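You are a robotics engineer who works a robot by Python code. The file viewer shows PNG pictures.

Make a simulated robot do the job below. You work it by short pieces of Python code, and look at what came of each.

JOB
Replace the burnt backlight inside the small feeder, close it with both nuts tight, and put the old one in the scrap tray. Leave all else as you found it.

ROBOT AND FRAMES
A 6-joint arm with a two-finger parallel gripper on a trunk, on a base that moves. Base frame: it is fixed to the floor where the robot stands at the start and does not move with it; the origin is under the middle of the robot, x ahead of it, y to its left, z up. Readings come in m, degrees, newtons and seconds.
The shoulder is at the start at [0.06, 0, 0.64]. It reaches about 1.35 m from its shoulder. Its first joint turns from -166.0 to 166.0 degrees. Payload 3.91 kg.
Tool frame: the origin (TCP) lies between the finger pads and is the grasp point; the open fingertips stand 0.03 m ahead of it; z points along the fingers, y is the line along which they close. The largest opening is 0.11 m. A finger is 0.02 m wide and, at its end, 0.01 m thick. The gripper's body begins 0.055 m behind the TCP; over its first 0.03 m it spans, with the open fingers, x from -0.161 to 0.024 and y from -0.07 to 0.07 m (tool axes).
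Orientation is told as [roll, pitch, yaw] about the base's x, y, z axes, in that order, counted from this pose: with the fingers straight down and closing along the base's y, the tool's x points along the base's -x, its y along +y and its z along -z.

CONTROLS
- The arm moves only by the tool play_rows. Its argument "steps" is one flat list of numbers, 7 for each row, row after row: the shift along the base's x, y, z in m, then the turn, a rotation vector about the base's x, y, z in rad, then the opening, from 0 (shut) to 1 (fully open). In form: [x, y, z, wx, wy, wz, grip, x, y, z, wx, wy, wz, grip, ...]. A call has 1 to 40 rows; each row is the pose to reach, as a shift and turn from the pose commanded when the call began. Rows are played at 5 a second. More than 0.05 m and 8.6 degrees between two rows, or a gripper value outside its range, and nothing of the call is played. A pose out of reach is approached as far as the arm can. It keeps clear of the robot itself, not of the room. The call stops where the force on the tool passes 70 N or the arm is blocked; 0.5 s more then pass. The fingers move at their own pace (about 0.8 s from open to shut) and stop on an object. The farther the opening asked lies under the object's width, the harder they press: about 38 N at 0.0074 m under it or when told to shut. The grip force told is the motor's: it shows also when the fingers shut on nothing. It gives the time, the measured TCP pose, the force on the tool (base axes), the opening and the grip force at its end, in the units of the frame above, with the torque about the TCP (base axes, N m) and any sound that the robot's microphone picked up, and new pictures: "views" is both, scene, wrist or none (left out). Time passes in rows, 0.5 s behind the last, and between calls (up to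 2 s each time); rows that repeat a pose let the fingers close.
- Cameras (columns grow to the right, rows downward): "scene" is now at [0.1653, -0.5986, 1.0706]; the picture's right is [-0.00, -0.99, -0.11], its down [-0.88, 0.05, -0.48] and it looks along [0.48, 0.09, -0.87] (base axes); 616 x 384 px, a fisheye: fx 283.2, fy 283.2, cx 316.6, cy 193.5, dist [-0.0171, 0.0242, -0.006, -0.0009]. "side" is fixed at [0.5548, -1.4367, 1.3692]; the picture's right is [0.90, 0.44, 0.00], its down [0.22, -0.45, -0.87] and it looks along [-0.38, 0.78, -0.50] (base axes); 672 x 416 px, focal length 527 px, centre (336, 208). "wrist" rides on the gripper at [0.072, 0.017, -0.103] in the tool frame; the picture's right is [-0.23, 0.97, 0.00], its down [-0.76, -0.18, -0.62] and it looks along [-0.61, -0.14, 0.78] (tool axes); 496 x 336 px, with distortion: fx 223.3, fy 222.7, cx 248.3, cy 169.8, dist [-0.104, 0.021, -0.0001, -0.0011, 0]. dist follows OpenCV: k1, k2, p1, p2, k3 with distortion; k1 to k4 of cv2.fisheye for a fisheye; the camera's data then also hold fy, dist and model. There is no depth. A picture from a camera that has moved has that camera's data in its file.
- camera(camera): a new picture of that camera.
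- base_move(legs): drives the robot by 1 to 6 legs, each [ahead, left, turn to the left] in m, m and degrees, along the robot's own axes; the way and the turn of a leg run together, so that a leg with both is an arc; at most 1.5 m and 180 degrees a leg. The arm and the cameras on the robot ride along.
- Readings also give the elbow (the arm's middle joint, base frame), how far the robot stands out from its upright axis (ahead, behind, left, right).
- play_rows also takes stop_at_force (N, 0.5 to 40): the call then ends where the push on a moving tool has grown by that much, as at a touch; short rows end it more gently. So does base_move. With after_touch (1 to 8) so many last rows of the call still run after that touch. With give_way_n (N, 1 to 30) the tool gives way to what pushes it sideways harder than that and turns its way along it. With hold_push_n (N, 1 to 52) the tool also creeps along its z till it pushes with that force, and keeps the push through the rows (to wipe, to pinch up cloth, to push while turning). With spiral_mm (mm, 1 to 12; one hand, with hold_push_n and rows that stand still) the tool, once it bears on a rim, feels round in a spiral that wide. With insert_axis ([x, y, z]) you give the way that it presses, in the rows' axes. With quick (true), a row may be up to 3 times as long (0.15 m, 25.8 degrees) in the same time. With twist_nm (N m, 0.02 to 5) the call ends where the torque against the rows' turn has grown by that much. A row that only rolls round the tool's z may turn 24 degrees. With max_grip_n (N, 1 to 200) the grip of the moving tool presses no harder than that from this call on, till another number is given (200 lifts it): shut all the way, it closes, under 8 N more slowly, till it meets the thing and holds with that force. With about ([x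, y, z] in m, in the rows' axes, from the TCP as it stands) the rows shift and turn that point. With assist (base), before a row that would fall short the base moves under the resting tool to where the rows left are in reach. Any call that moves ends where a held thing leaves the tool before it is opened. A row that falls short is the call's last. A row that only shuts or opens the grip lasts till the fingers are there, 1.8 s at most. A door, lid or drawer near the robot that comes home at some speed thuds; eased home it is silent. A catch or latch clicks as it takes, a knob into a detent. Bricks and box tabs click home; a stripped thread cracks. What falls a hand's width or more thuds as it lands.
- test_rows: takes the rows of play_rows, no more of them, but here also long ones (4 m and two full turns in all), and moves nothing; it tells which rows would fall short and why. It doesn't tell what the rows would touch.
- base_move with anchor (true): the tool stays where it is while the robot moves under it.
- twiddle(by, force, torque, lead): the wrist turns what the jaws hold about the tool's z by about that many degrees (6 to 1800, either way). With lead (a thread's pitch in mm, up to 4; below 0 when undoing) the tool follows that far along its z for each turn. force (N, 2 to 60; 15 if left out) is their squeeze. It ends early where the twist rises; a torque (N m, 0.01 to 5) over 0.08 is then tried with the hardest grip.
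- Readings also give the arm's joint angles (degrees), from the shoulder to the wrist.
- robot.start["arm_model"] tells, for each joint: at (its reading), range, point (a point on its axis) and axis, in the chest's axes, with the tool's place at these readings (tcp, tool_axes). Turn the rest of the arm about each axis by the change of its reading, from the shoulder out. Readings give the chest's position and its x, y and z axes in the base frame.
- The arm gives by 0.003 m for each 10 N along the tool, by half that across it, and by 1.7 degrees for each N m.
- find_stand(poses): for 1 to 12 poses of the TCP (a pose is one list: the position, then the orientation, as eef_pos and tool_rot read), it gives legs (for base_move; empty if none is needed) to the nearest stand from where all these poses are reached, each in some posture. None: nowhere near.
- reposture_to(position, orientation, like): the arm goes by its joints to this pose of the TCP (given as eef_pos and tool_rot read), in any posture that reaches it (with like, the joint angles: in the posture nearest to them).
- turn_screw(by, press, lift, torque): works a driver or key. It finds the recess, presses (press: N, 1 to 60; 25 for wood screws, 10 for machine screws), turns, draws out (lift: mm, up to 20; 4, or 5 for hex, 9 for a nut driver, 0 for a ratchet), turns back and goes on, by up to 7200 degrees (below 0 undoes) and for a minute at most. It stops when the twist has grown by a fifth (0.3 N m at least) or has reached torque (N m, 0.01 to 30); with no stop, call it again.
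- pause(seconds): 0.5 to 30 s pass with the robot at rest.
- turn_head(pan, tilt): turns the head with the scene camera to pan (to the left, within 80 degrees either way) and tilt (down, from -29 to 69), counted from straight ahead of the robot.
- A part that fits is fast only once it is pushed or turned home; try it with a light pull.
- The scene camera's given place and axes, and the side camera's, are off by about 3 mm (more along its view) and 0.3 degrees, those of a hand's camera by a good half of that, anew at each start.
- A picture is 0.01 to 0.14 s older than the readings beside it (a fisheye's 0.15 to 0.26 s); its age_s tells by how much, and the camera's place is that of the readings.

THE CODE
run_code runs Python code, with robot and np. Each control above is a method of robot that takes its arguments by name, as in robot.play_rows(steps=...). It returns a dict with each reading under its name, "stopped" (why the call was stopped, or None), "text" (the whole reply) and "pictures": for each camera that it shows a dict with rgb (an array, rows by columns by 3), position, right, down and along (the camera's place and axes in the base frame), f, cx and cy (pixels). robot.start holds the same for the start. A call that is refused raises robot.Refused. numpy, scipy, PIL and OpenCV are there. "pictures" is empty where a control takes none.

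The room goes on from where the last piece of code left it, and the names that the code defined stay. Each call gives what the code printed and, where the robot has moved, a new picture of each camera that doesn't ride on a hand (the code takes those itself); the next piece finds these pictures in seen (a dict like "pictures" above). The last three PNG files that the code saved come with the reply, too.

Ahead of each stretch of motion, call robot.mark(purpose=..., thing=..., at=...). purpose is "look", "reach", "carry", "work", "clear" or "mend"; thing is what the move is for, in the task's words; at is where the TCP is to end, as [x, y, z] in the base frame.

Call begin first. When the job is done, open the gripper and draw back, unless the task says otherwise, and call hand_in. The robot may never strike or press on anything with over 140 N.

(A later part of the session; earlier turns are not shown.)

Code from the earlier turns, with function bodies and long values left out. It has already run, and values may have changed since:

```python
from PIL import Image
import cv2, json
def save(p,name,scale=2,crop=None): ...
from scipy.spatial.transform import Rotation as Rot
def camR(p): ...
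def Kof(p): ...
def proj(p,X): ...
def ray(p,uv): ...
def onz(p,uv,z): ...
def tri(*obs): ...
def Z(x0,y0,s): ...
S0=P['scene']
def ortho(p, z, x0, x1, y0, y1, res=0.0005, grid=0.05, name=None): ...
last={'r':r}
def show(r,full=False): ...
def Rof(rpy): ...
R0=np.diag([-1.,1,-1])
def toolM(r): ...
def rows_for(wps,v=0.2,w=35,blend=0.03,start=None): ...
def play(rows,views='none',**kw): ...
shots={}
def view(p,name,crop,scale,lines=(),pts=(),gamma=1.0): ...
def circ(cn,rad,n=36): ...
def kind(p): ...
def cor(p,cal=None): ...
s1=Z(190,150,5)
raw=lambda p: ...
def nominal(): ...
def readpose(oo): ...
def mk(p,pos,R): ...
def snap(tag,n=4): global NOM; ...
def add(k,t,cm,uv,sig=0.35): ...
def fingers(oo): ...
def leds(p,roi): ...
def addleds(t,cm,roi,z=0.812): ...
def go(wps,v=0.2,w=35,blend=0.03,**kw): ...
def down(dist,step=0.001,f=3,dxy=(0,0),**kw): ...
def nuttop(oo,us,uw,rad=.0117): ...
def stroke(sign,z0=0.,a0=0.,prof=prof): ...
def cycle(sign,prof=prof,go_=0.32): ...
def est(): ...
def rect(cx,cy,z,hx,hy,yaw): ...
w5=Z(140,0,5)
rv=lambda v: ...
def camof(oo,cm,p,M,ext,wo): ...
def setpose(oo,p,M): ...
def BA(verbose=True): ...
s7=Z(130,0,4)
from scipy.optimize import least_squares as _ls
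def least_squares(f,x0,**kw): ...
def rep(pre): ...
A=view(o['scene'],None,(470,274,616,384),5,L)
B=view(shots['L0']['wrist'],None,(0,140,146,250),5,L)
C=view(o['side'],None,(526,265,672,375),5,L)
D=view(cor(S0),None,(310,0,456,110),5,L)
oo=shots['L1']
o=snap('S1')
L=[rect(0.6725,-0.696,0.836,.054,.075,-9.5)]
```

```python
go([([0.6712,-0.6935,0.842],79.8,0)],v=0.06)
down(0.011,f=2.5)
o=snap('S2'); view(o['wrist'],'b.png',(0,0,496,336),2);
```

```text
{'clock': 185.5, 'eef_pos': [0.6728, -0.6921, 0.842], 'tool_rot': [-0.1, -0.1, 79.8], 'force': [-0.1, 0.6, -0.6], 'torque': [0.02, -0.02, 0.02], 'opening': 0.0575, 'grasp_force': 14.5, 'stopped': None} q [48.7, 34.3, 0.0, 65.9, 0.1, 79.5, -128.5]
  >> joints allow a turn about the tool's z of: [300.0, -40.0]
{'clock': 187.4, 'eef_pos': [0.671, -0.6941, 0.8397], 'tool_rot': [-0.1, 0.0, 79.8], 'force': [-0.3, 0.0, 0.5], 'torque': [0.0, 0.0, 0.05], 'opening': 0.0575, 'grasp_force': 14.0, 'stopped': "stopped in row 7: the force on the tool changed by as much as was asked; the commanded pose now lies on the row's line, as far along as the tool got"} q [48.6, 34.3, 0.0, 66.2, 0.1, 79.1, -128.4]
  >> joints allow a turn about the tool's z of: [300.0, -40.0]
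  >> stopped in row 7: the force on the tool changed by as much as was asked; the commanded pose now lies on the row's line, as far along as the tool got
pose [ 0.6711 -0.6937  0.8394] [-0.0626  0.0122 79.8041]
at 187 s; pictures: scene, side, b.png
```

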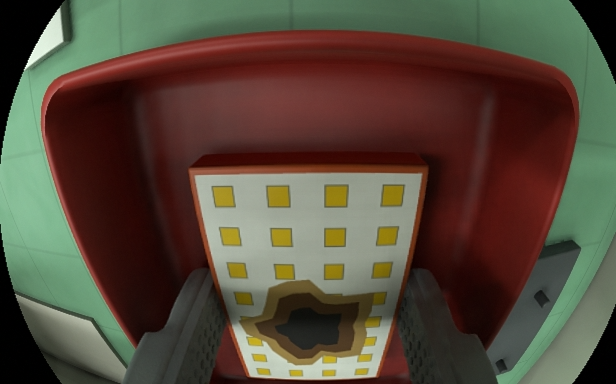

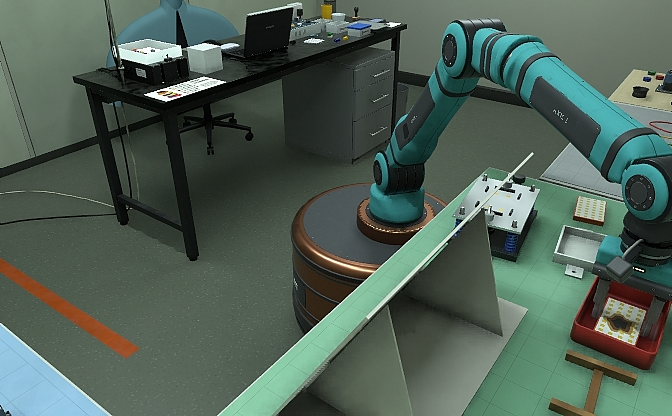

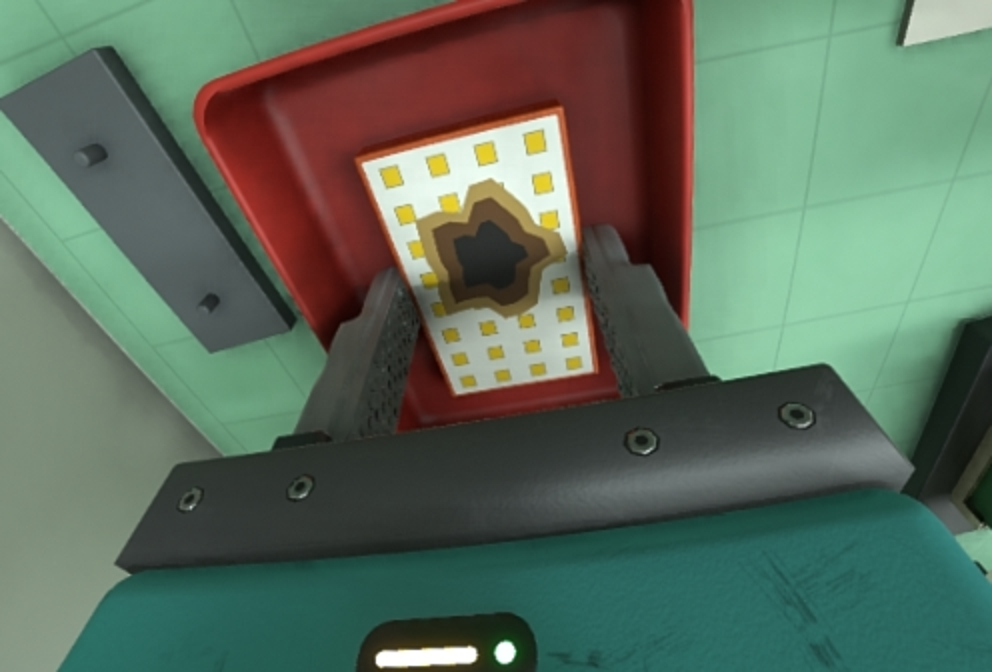

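```python
robot.mark(purpose='clear',thing='burnt backlight',at=[0.671,-0.694,0.885])
play([[0,0,0,0,0,0,0.6]]); shots['S2']['r2']=last['r']
robot.mark(purpose='reach',thing='new backlight',at=[0.6063,-0.3375,0.833])
go([([0.6711,-0.6937,0.91],79.8,0.6),([0.6063,-0.3375,0.90],89.5,0.66),([0.6063,-0.3375,0.858],89.5,0.66)],v=0.18,blend=0.035)
o=snap('N0'); view(o['scene'],'a.png',(130,0,500,384),4); view(o['wrist'],'b.png',(140,0,360,220),5); view(o['side'],'c.png',(440,140,672,416),4);
```

```text
{'clock': 187.9, 'eef_pos': [0.6711, -0.6937, 0.8398], 'tool_rot': [0.0, 0.0, 79.8], 'force': [1.0, 0.2, -0.9], 'torque': [0.02, -0.04, 0.02], 'opening': 0.0663, 'grasp_force': 0.0, 'stopped': None} q [48.6, 34.3, 0.0, 66.2, 0.1, 79.2, -128.4]
  >> mean force: [-0.42, 0.24, 0.1]
  >> joints allow a turn about the tool's z of: [300.0, -40.0]
{'clock': 191.6, 'eef_pos': [0.6068, -0.3355, 0.8565], 'tool_rot': [0.4, 0.2, 89.4], 'force': [0.3, -0.6, -0.6], 'torque': [0.01, -0.03, -0.02], 'opening': 0.0724, 'grasp_force': 0.0, 'stopped': None} q [31.5, 6.5, 0.0, 105.1, -0.4, 68.4, -120.6]
  >> joints allow a turn about the tool's z of: [290.0, -50.0]
pose [ 0.6066 -0.3359  0.857 ] [ 0.4053  0.2325 89.3312]
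at 192 s; pictures: scene, side, a.png, b.png, c.png
```

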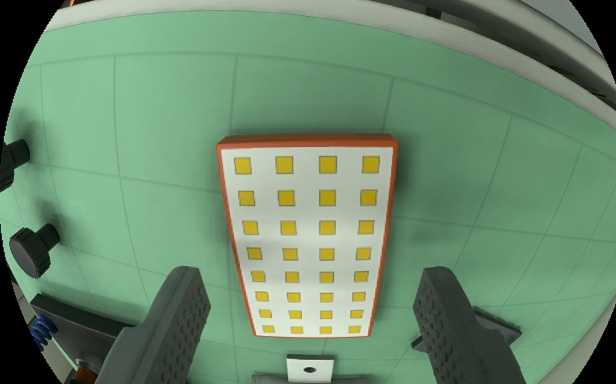

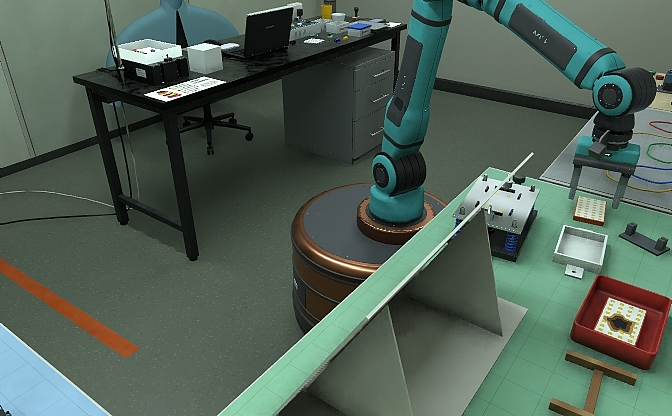

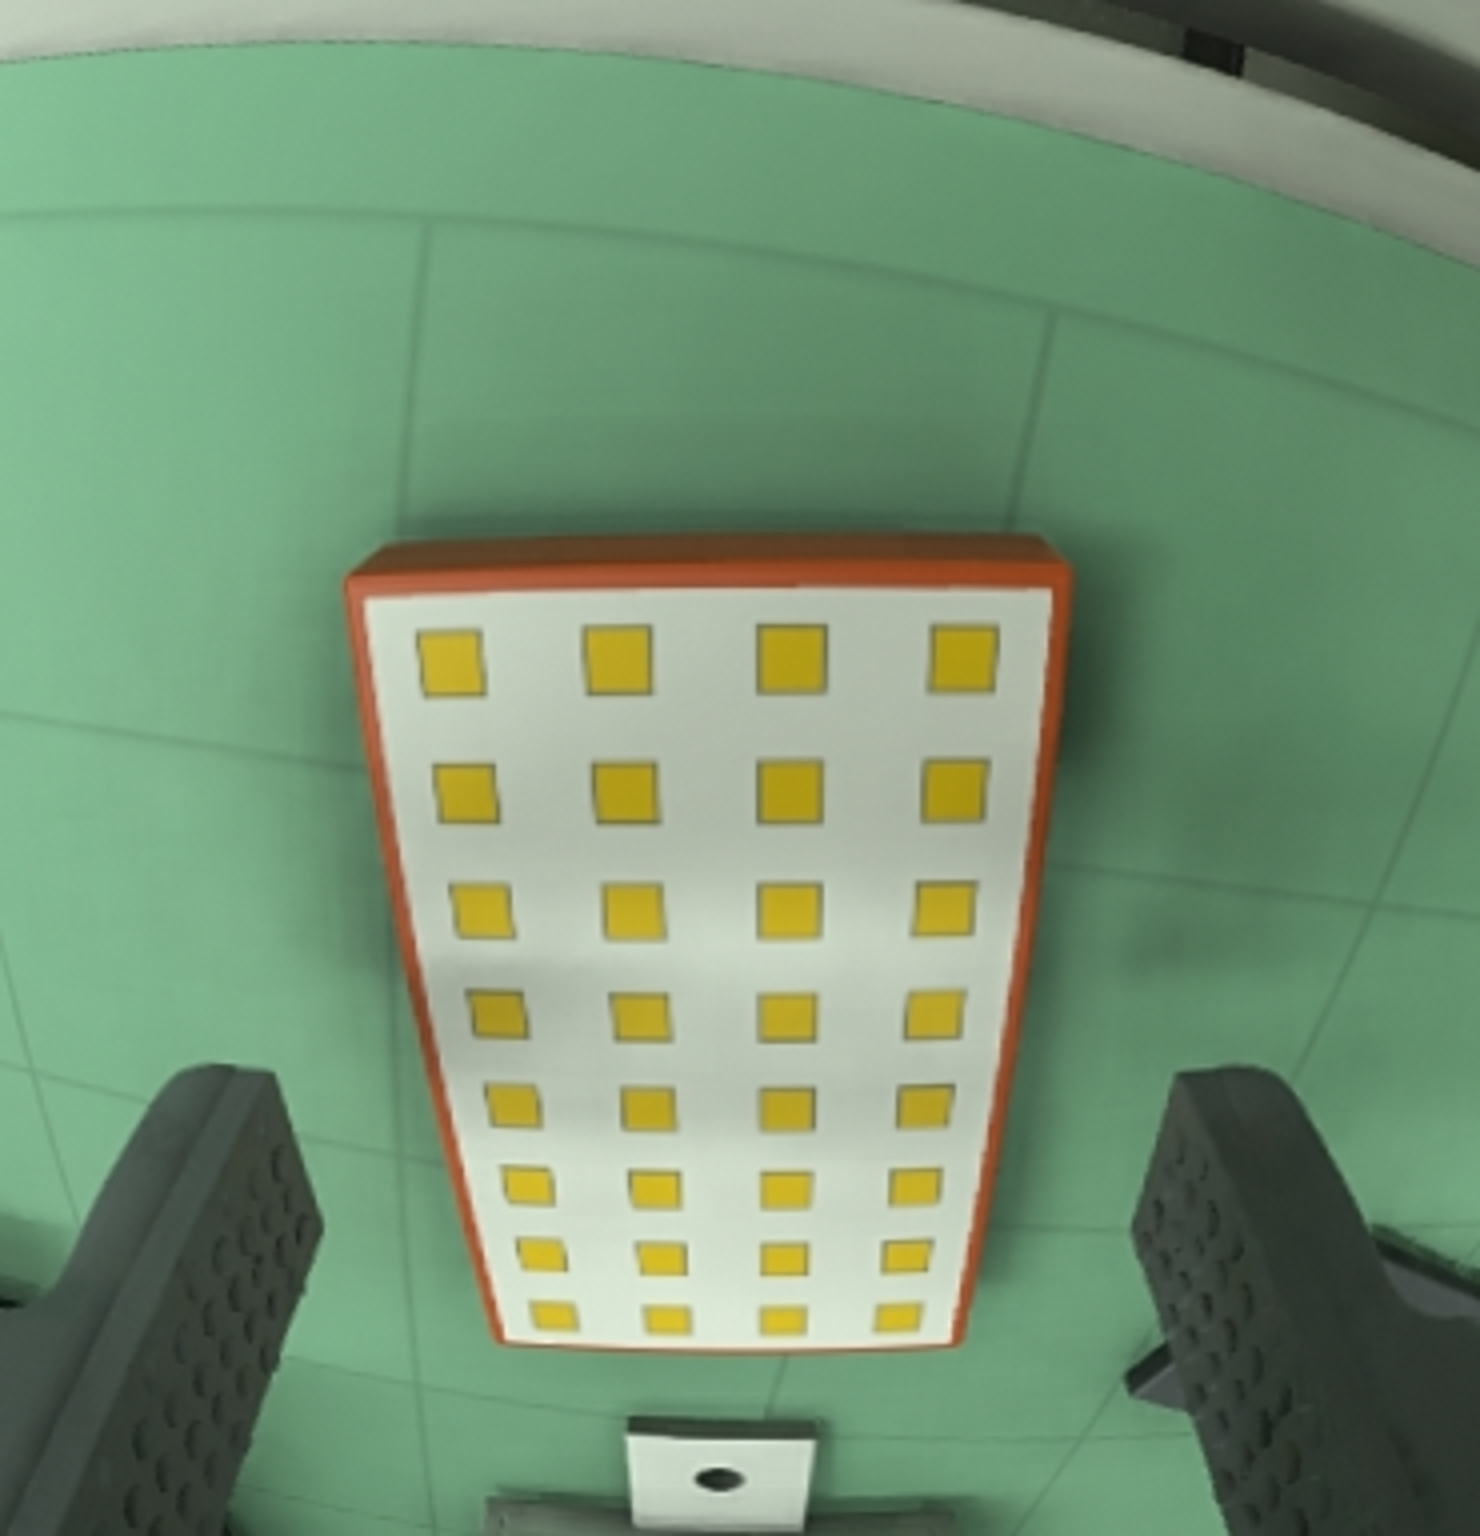

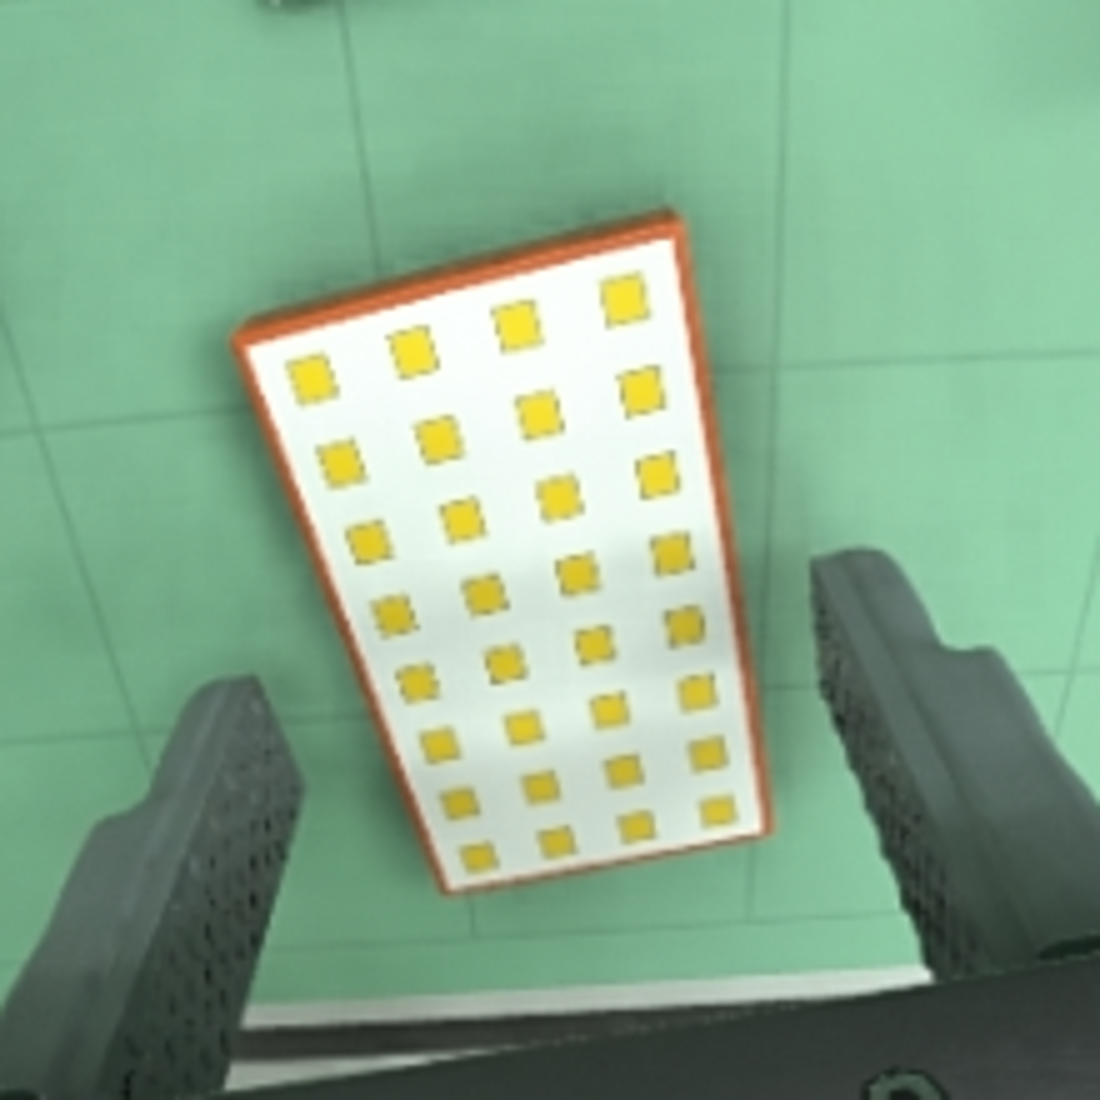

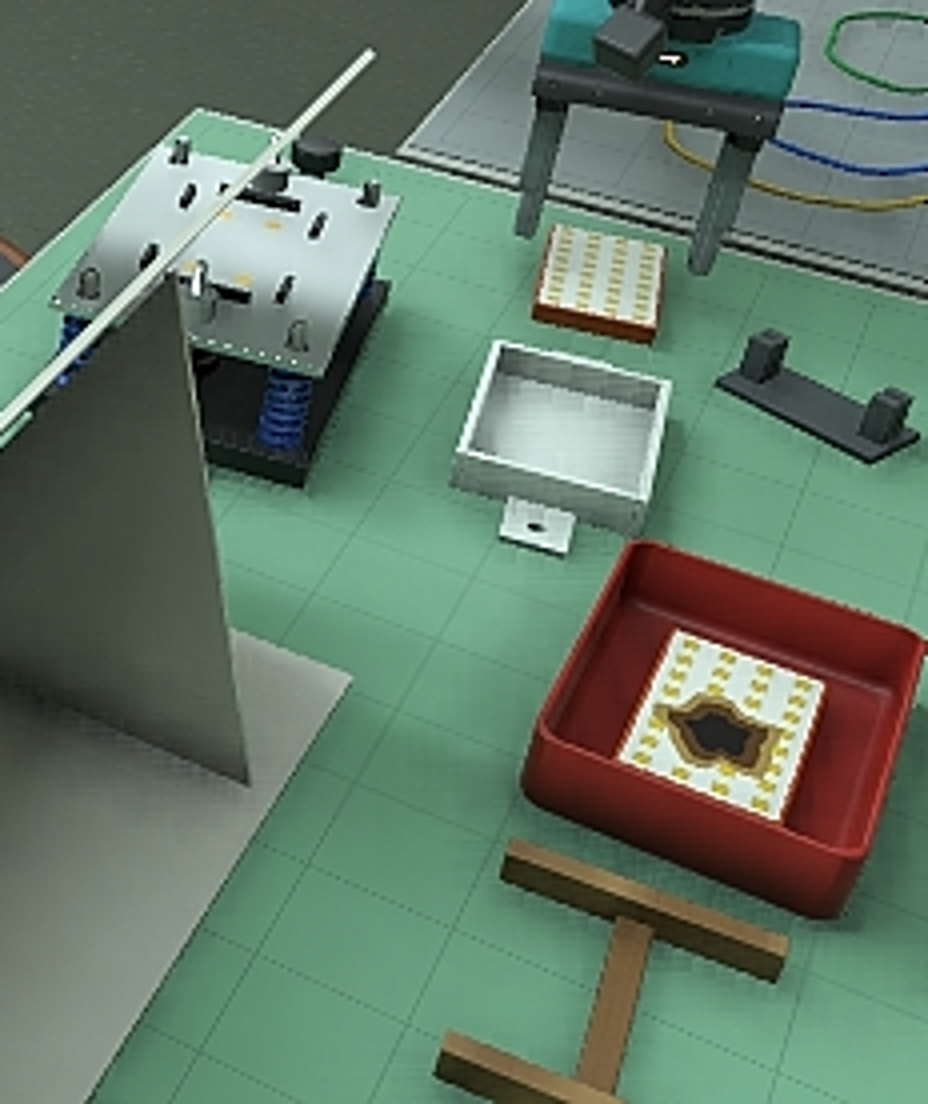

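```python
def quad(oo,prs,fs,fw):
    T=np.array([tri((oo['scene'],fs(*us)),(oo['wrist'],fw(*uw)))[0] for us,uw in prs]); dv=T[0]+T[1]-T[2]-T[3]
    cn=T.mean(0); yw=np.degrees(np.arctan2(dv[1],dv[0])); print(T,cn,'rel',cn-oo['p'],'yaw',yw); return cn,yw
cn,yw=quad(o,[((451,663),(717,811)),((963,658),(479,857)),((554,1316),(624,298)),((897,1317),(313,378))],s7,w5)
tgt=cn+[0,0,0.0222]
rows=rows_for([(tgt,yw,0.62)],v=0.06,start=est())
rows=np.vstack([rows,np.r_[rows[-1,:6],0.6],np.r_[rows[-1,:6],0]])
play(rows,max_grip_n=15)
o=snap('N1'); save(o['scene'],'a.png',2); save(o['wrist'],'b.png',2)
```

```text
[[ 0.5858 -0.2968  0.8115]
 [ 0.6261 -0.297   0.8115]
 [ 0.5852 -0.3773  0.811 ]
 [ 0.6256 -0.3774  0.8111]] [ 0.6057 -0.3371  0.8113] rel [-0.0009 -0.0013 -0.0457] yaw 89.62325953477891
{'clock': 194.3, 'eef_pos': [0.606, -0.3385, 0.8339], 'tool_rot': [-0.3, -0.1, 89.8], 'force': [-0.7, 0.5, -0.3], 'torque': [0.02, 0.02, 0.02], 'opening': 0.0576, 'grasp_force': 14.3, 'stopped': None} q [31.9, 7.1, 0.0, 106.9, 0.2, 65.6, -121.8]
  >> mean force: [0.31, 0.07, -0.13]
  >> joints allow a turn about the tool's z of: [290.0, -50.0]
pose [ 0.6059 -0.3384  0.8337] [-0.2442 -0.1217 89.7917]
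at 194 s; pictures: scene, side, a.png, b.png
```

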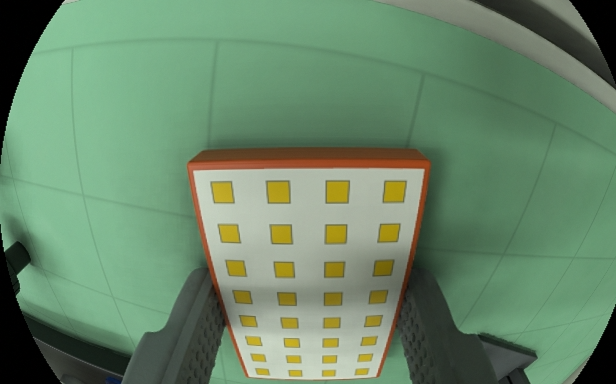

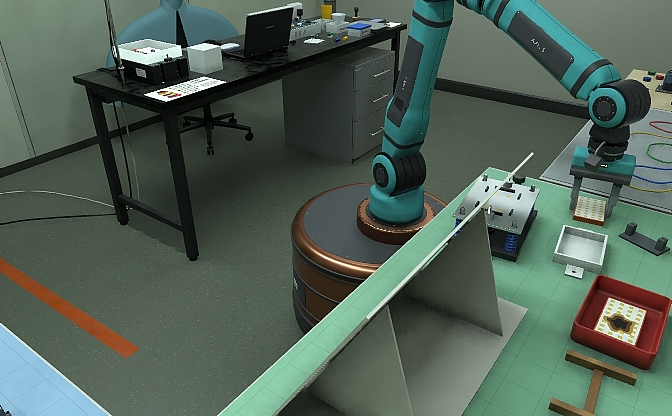

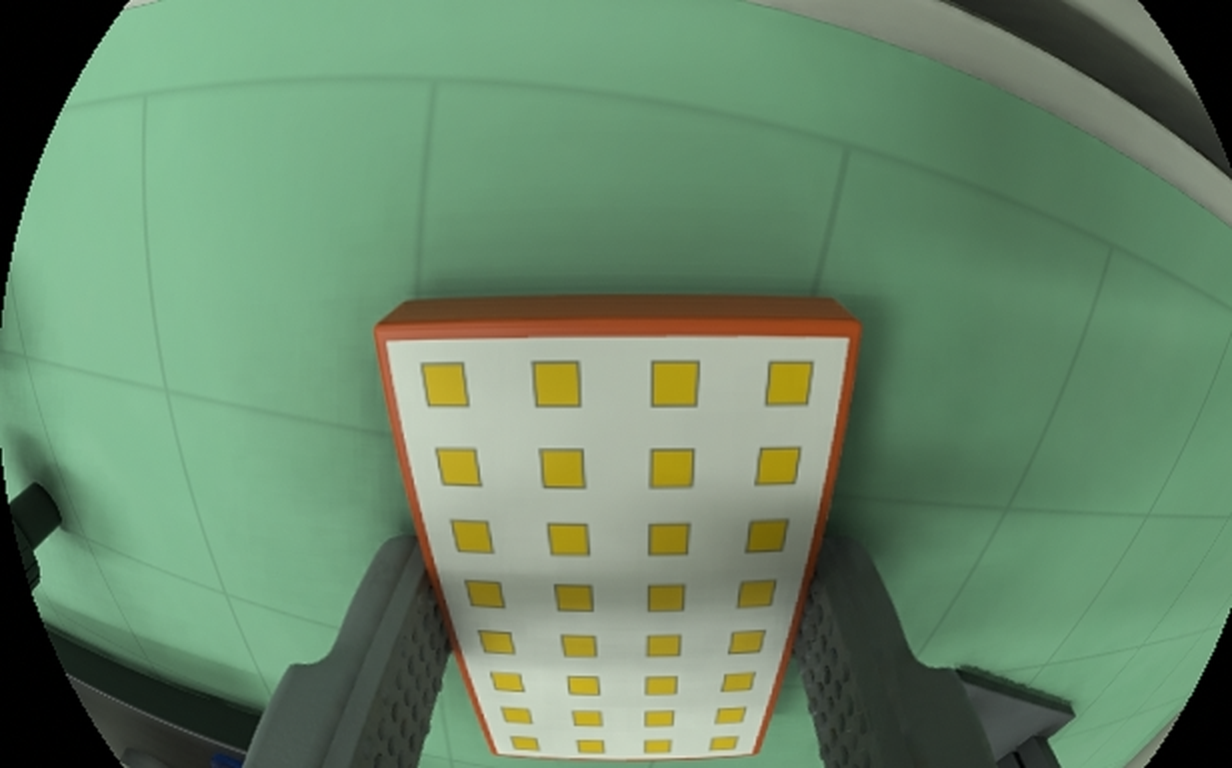

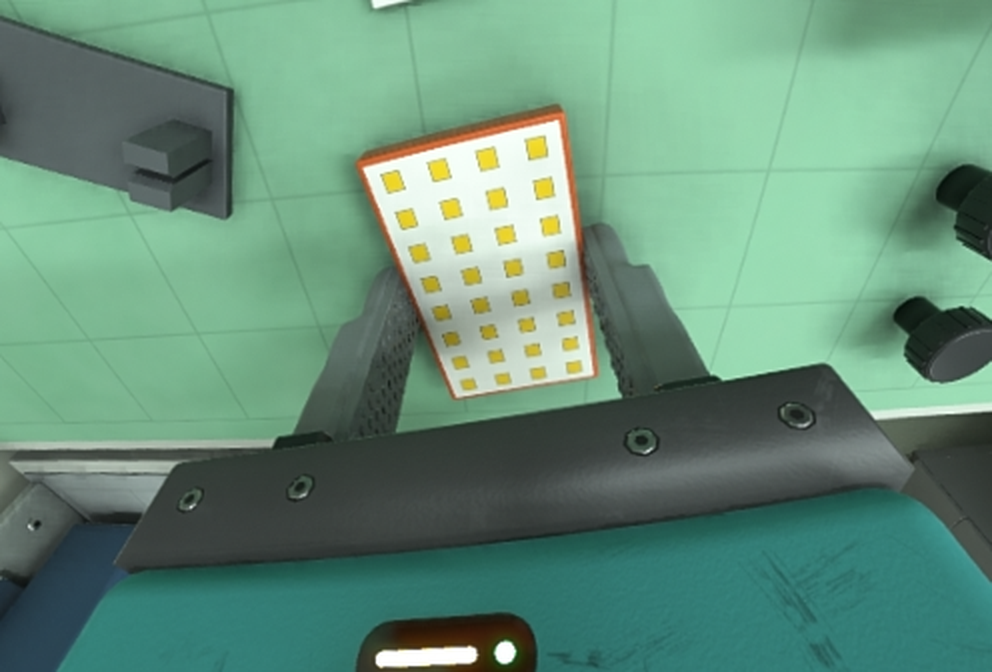

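```python
GRID=np.array([[(i-1.5)*0.0135,(j-3.5)*0.0115,0] for i in range(4) for j in range(8)])
def ledpose(oo,c0,yaw0,skip=False):
    det={'scene':leds(oo['scene'],(180,100,440,384)),'wrist':leds(oo['wrist'],(160,30,320,210))}
    x=np.r_[c0,0,0,np.radians(yaw0-90)]; Gd=GRID if not skip else np.array([g for g in GRID if g[1]>0.02 or g[1]<-0.035])
    W=lambda x:Gd@rv(x[3:]).T+x[:3]
    for it in range(3):
        m={}
        for cm in det:
            q=proj(oo[cm],W(x)); D=np.linalg.norm(q[:,None]-det[cm][None],axis=2); ok=D.min(1)<(7 if it==0 else 2.5); m[cm]=(ok,det[cm][D.argmin(1)][ok])
        s=_ls(lambda x:np.concatenate([(proj(oo[cm],W(x))[m[cm][0]]-m[cm][1]).ravel() for cm in m]),x,x_scale=.001); x=s.x
    print('n',len(s.fun)//2,'rms %.2f'%np.sqrt(np.mean(s.fun**2)),'centre',x[:3],'rot',np.degrees(x[3:]),'in tool',(x[:3]-oo['p'])@oo['M']); return x
b1=shots['B1']; xo=ledpose(b1,b1['p']-[0,0,.0222],87.4,True); xn=ledpose(o,o['p']-[0,-0.001,.0222],89.7)
inN=(xn[:3]-o['p'])@o['M']
NEST=np.array([0.4389,-0.4955,0.877]); Mt=Rof([0,0,87.4]).as_matrix()@R0
tg=NEST-Mt@inN; print(tg)
robot.mark(purpose='carry',thing='new backlight',at=tg.tolist())
go([([0.6059,-0.3384,0.955],89,0),([tg[0],tg[1],0.96],87.4,0),([tg[0],tg[1],0.912],87.4,0)],v=0.15,blend=0.03)
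o=snap('N2'); save(o['scene'],'a.png',2); save(o['wrist'],'b.png',2.5)
```

```text
n 24 rms 0.20 centre [ 0.4391 -0.4954  0.8773] rot [-0.0183  0.0592 -2.4832] in tool [ 0.0006 -0.      0.0221]
n 57 rms 0.24 centre [ 0.606  -0.3377  0.8123] rot [ 0.0177  0.1417 -0.3091] in tool [-0.0007 -0.0001  0.0213]
[ 0.4388 -0.4962  0.8983]
{'clock': 197.9, 'eef_pos': [0.4386, -0.4957, 0.9114], 'tool_rot': [-0.1, 0.2, 87.4], 'force': [-0.1, 0.4, -1.4], 'torque': [0.03, 0.03, -0.03], 'opening': 0.0576, 'grasp_force': 15.5, 'stopped': None} q [52.7, 3.5, 0.0, 102.8, 0.0, 73.3, -140.1]
  >> joints allow a turn about the tool's z of: [310.0, -30.0]
pose [ 0.439  -0.4962  0.9119] [-0.1     0.1545 87.4083]
at 198 s; pictures: scene, side, a.png, b.png
```

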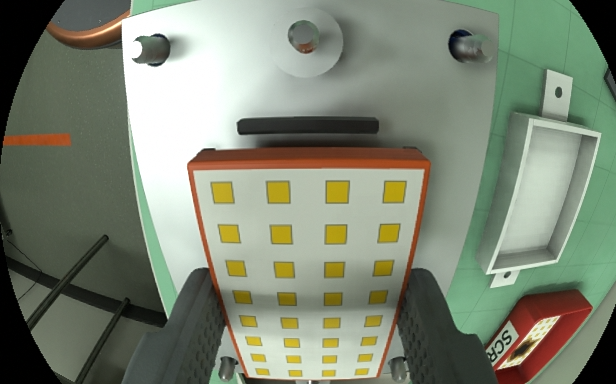

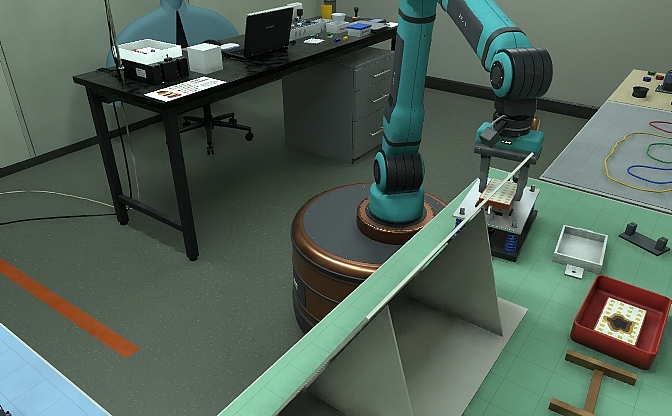

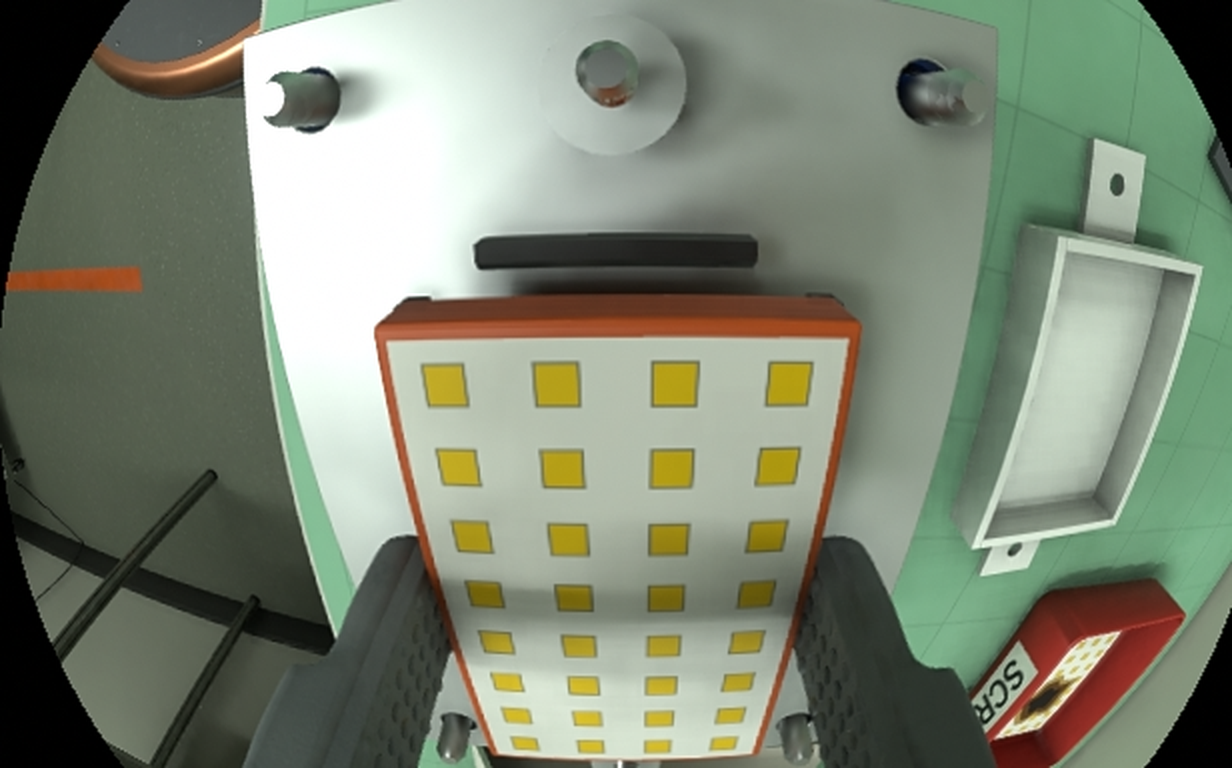

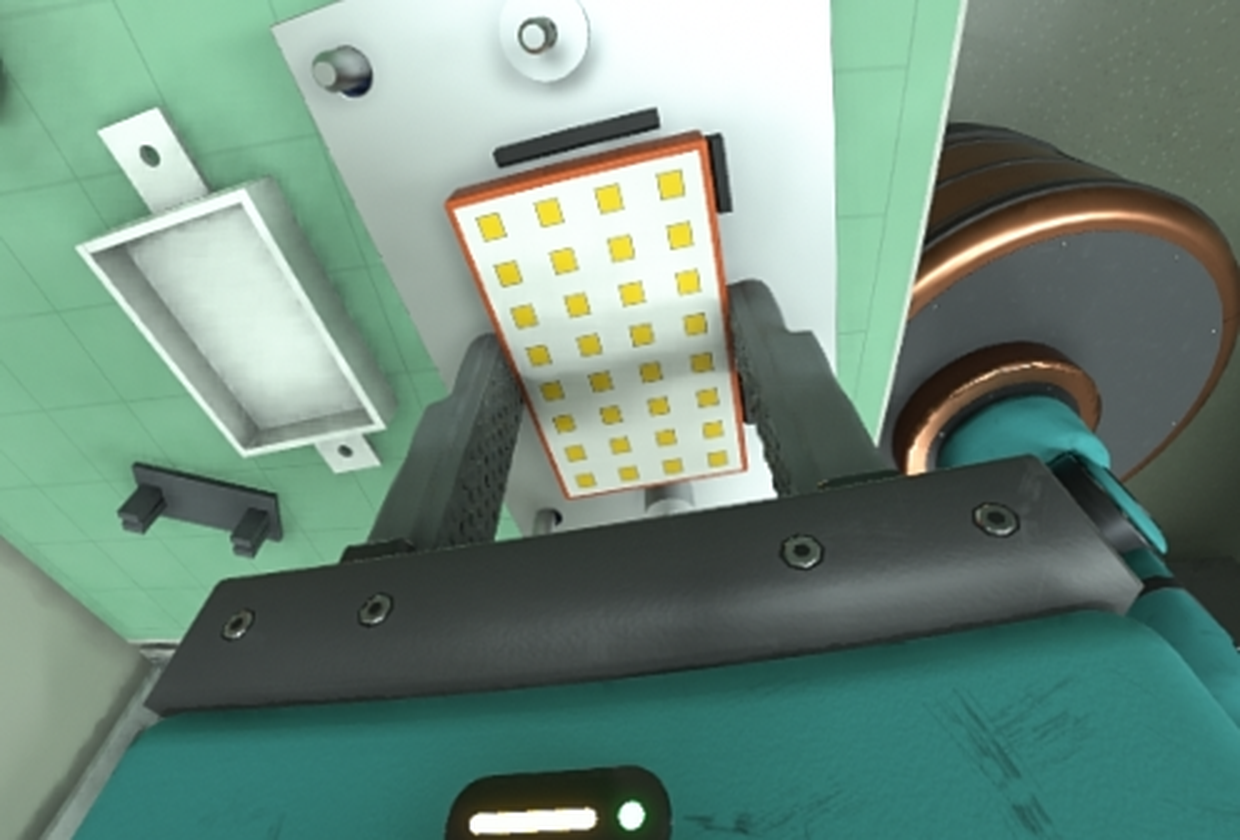

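```python
def endblocks(oo,z=0.870):
    out=[]
    for cm,yc in(('scene',0.0515),('wrist',-0.0515)):
        u=np.arange(-0.028,0.028,0.0001); v=np.arange(-0.008,0.008,0.0001)+yc
        U,V=np.meshgrid(u,v); Rm=Rot.from_euler('z',-2.6,degrees=True).as_matrix()
        Wp=np.c_[U.ravel(),V.ravel(),0*U.ravel()]@Rm.T+[NEST[0],NEST[1],z]
        uv=proj(oo[cm],Wp).reshape(*U.shape,2).astype(np.float32); im=cv2.remap(oo[cm]['rgb'],uv[...,0],uv[...,1],cv2.INTER_CUBIC)
        g=im[...,1].astype(float); k=np.abs(v-yc-np.sign(yc)*0.0005)<0.0007; pr=g[k].mean(0); dk=u[pr<95]
        pv=g[:,np.abs(u)<0.012].mean(1); dv=v[pv<95]; outer=dv.max() if yc>0 else dv.min()
        out.append(((dk.min()+dk.max())/2,outer,dk.max()-dk.min()))
    out=np.array(out); cn=Rm@[out[:,0].mean(),out[:,1].mean(),0]+[NEST[0],NEST[1],0]
    yw=87.4-np.degrees((out[0,0]-out[1,0])/0.103); print(out.ravel(),cn,yw); return cn,yw
for t in('B0','B1','B2','N2'): print(t,end=' '); cnb,ywb=endblocks(shots[t])
xn=ledpose(o,o['p']+o['M']@inN,87.3)
```

```text
B0 [ 0.0019  0.0537  0.0446  0.0002 -0.0529  0.0395] [ 0.44   -0.4951  0.    ] 86.48215498838267
B1 [ 0.0018  0.0541  0.0442  0.0001 -0.0524  0.0391] [ 0.4399 -0.4947  0.    ] 86.48215498838267
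B2 [ 0.001   0.0534  0.0445  0.0002 -0.0525  0.0396] [ 0.4395 -0.4951  0.    ] 86.92717075159108
N2 [ 0.0008  0.0539  0.0424 -0.0007 -0.0523  0.0391] [ 0.439  -0.4947  0.    ] 86.59340892918478
n 56 rms 0.29 centre [ 0.4391 -0.4956  0.8907] rot [-0.1965  0.2243 -2.7036] in tool [-0.0007 -0.      0.0213]
at 198 s; pictures: none, as the robot has not moved
```

```python
zs=[.003,.006,.008,.0095,.011,.012,.013,.014,.015,.016,.017]
play([[-0.0004,0,-z,0,0,0,0] for z in zs],stop_at_force=4)
o=snap('N3'); save(o['scene'],'a.png',2); view(o['wrist'],'b.png',(140,0,360,220),5)
xn=ledpose(o,o['p']+o['M']@inN,87.3); endblocks(o);
```

```text
{'clock': 200.7, 'eef_pos': [0.4382, -0.4957, 0.8998], 'tool_rot': [-0.1, 0.1, 87.4], 'force': [0.2, -1.2, -0.2], 'torque': [0.02, -0.02, 0.01], 'opening': 0.0576, 'grasp_force': 14.8, 'stopped': "stopped in row 11: the force on the tool changed by as much as was asked; the commanded pose now lies on the row's line, as far along as the tool got"} q [52.7, 3.7, 0.0, 104.0, 0.0, 72.0, -140.1]
  >> joints allow a turn about the tool's z of: [310.0, -30.0]
  >> stopped in row 11: the force on the tool changed by as much as was asked; the commanded pose now lies on the row's line, as far along as the tool got
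pose [ 0.4379 -0.4956  0.8997] [-0.108   0.0959 87.4238]
n 57 rms 0.27 centre [ 0.438  -0.495   0.8784] rot [-0.1596  0.137  -2.6809] in tool [-0.0006 -0.      0.0213]
[ 0.0009  0.0537  0.0446 -0.0005 -0.0527  0.0398] [ 0.4391 -0.495   0.    ] 86.6212224143853
at 201 s; pictures: scene, side, a.png, b.png
```

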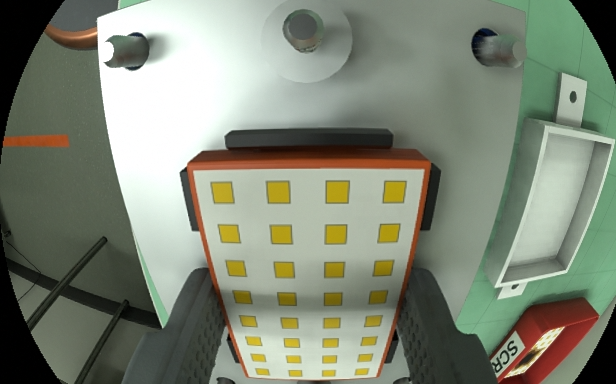

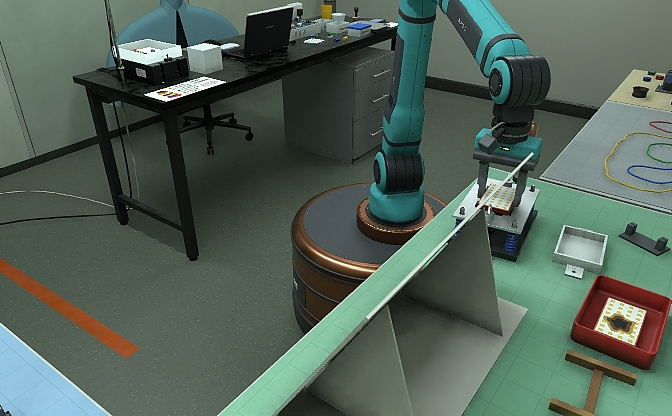

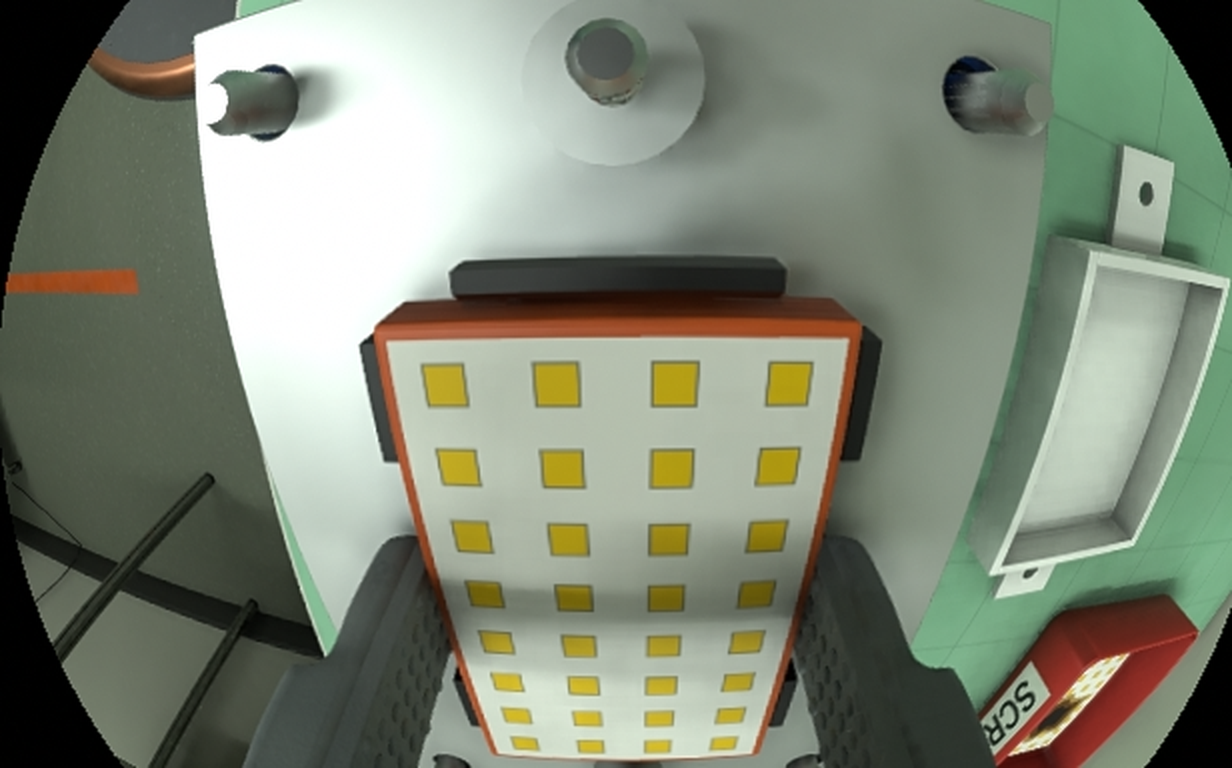

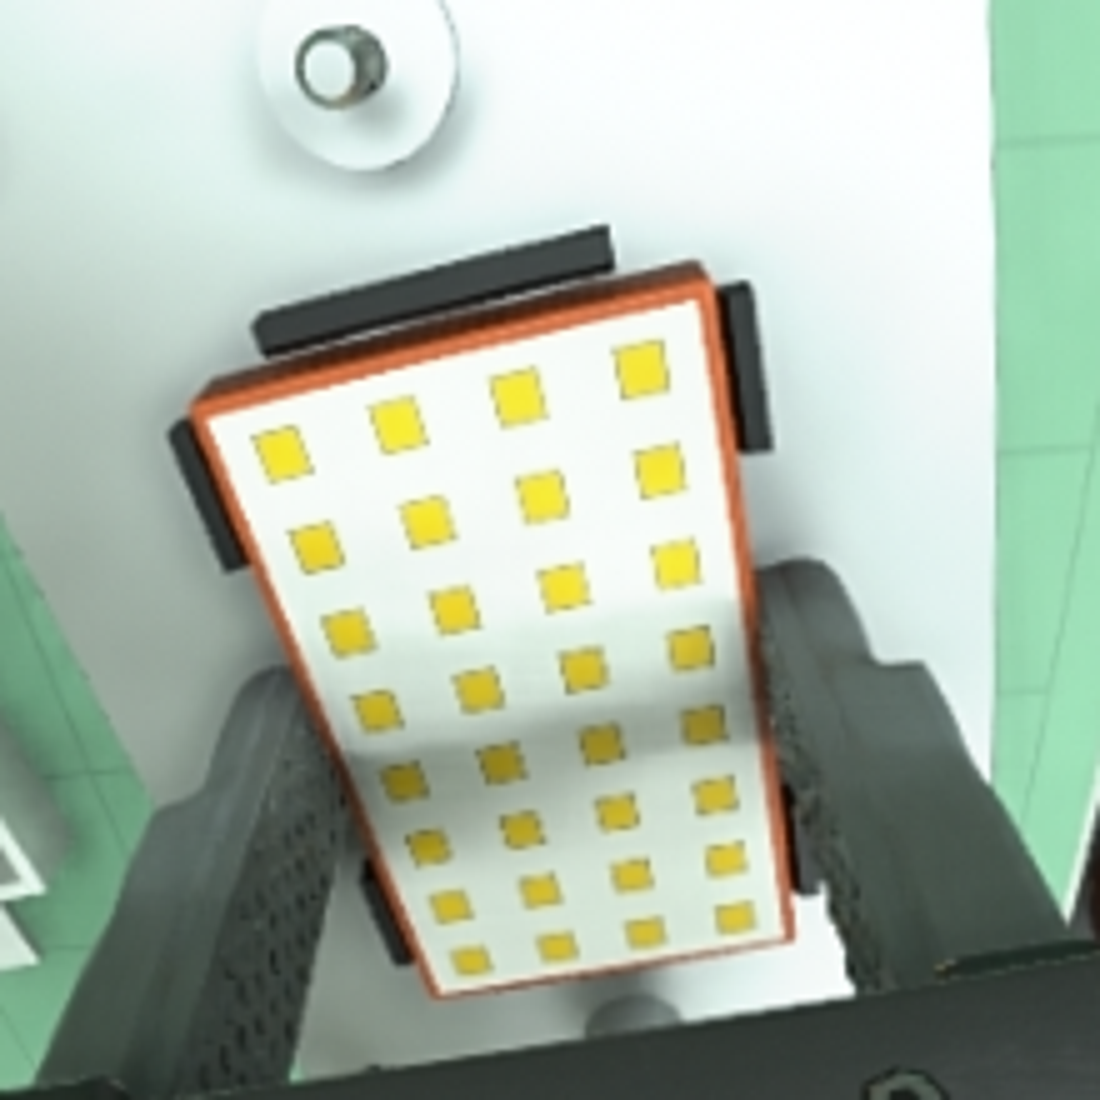

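```python
robot.mark(purpose='clear',thing='new backlight',at=[0.438,-0.4956,0.94])
play([[0,0,0,0,0,0,0.58],[0,0,0,0,0,0,0.66]])
o=snap('N4'); save(o['scene'],'a.png',2)
xn=ledpose(o,o['p']+o['M']@inN,87.3); endblocks(o);
```

```text
{'clock': 201.7, 'eef_pos': [0.438, -0.4962, 0.8997], 'tool_rot': [0.0, 0.0, 87.4], 'force': [-0.3, -0.3, 0.8], 'torque': [-0.01, -0.04, 0.01], 'opening': 0.0726, 'grasp_force': 0.2, 'stopped': None} q [52.7, 3.8, 0.0, 103.9, 0.0, 72.2, -140.2]
  >> mean force: [-0.18, -0.17, -0.01]
  >> joints allow a turn about the tool's z of: [310.0, -30.0]
pose [ 0.4381 -0.496   0.8994] [ 0.0363 -0.0285 87.4382]
n 58 rms 0.21 centre [ 0.4383 -0.4948  0.8778] rot [-0.0129  0.0016 -2.6573] in tool [-0.0012 -0.0002  0.0216]
[ 0.0013  0.0538  0.0445 -0.0003 -0.0526  0.0397] [ 0.4395 -0.4949  0.    ] 86.5099684735832
at 202 s; pictures: scene, side, a.png
```

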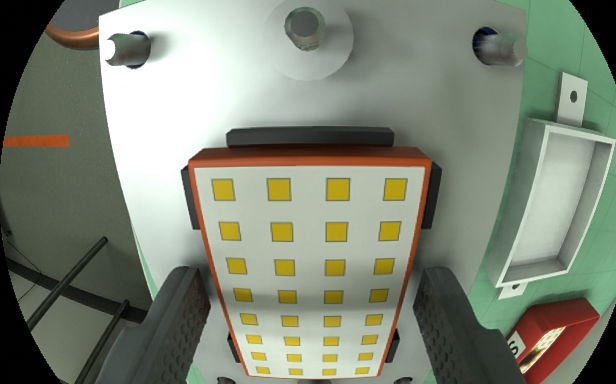

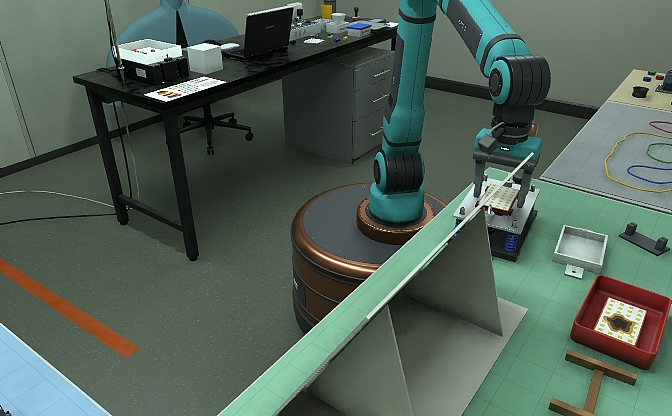

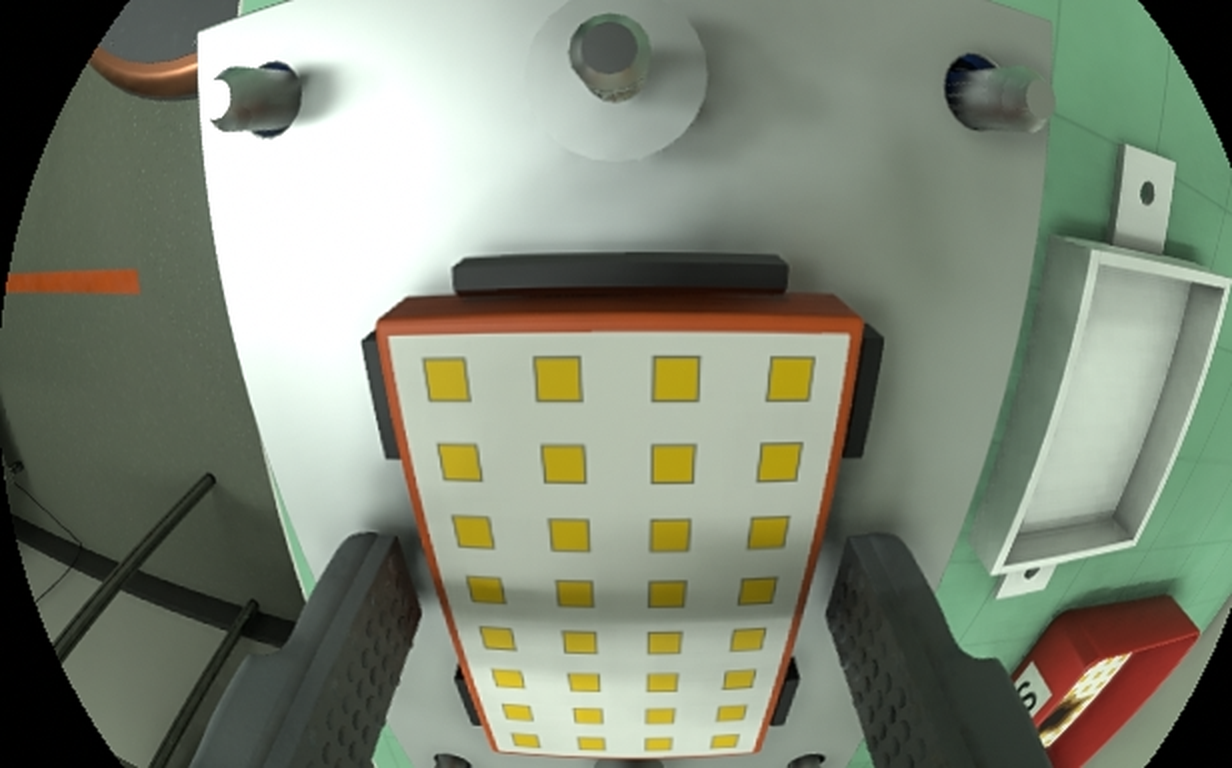

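```python
robot.mark(purpose='reach',thing='feeder tray',at=[0.5998,-0.5052,0.8343])
rows=rows_for([([0.4381,-0.496,0.95],87.4,0.72),([0.5998,-0.5052,0.945],87.4,0.87),([0.5998,-0.5052,0.87],87.4,0.87),([0.5998,-0.5052,0.8345],87.4,0.84)],v=0.14,blend=0.035,start=est())
rows=np.vstack([rows,np.r_[rows[-1,:6],0.8],np.r_[rows[-1,:6],0]])
play(rows,max_grip_n=15)
o=snap('T4'); save(o['scene'],'a.png',2); save(o['wrist'],'b.png',2)
```

```text
{'clock': 206.5, 'eef_pos': [0.6002, -0.5051, 0.834], 'tool_rot': [0.3, 0.0, 87.2], 'force': [-1.3, 0.4, -0.2], 'torque': [-0.02, 0.01, 0.03], 'opening': 0.0797, 'grasp_force': 15.1, 'stopped': None} q [43.1, 16.2, 0.0, 95.0, 0.0, 68.9, -130.3]
  >> mean force: [-0.2, -0.02, -0.18]
  >> joints allow a turn about the tool's z of: [300.0, -40.0]
pose [ 0.5999 -0.5051  0.8336] [ 0.2881 -0.1031 87.2126]
at 206 s; pictures: scene, side, a.png, b.png
```

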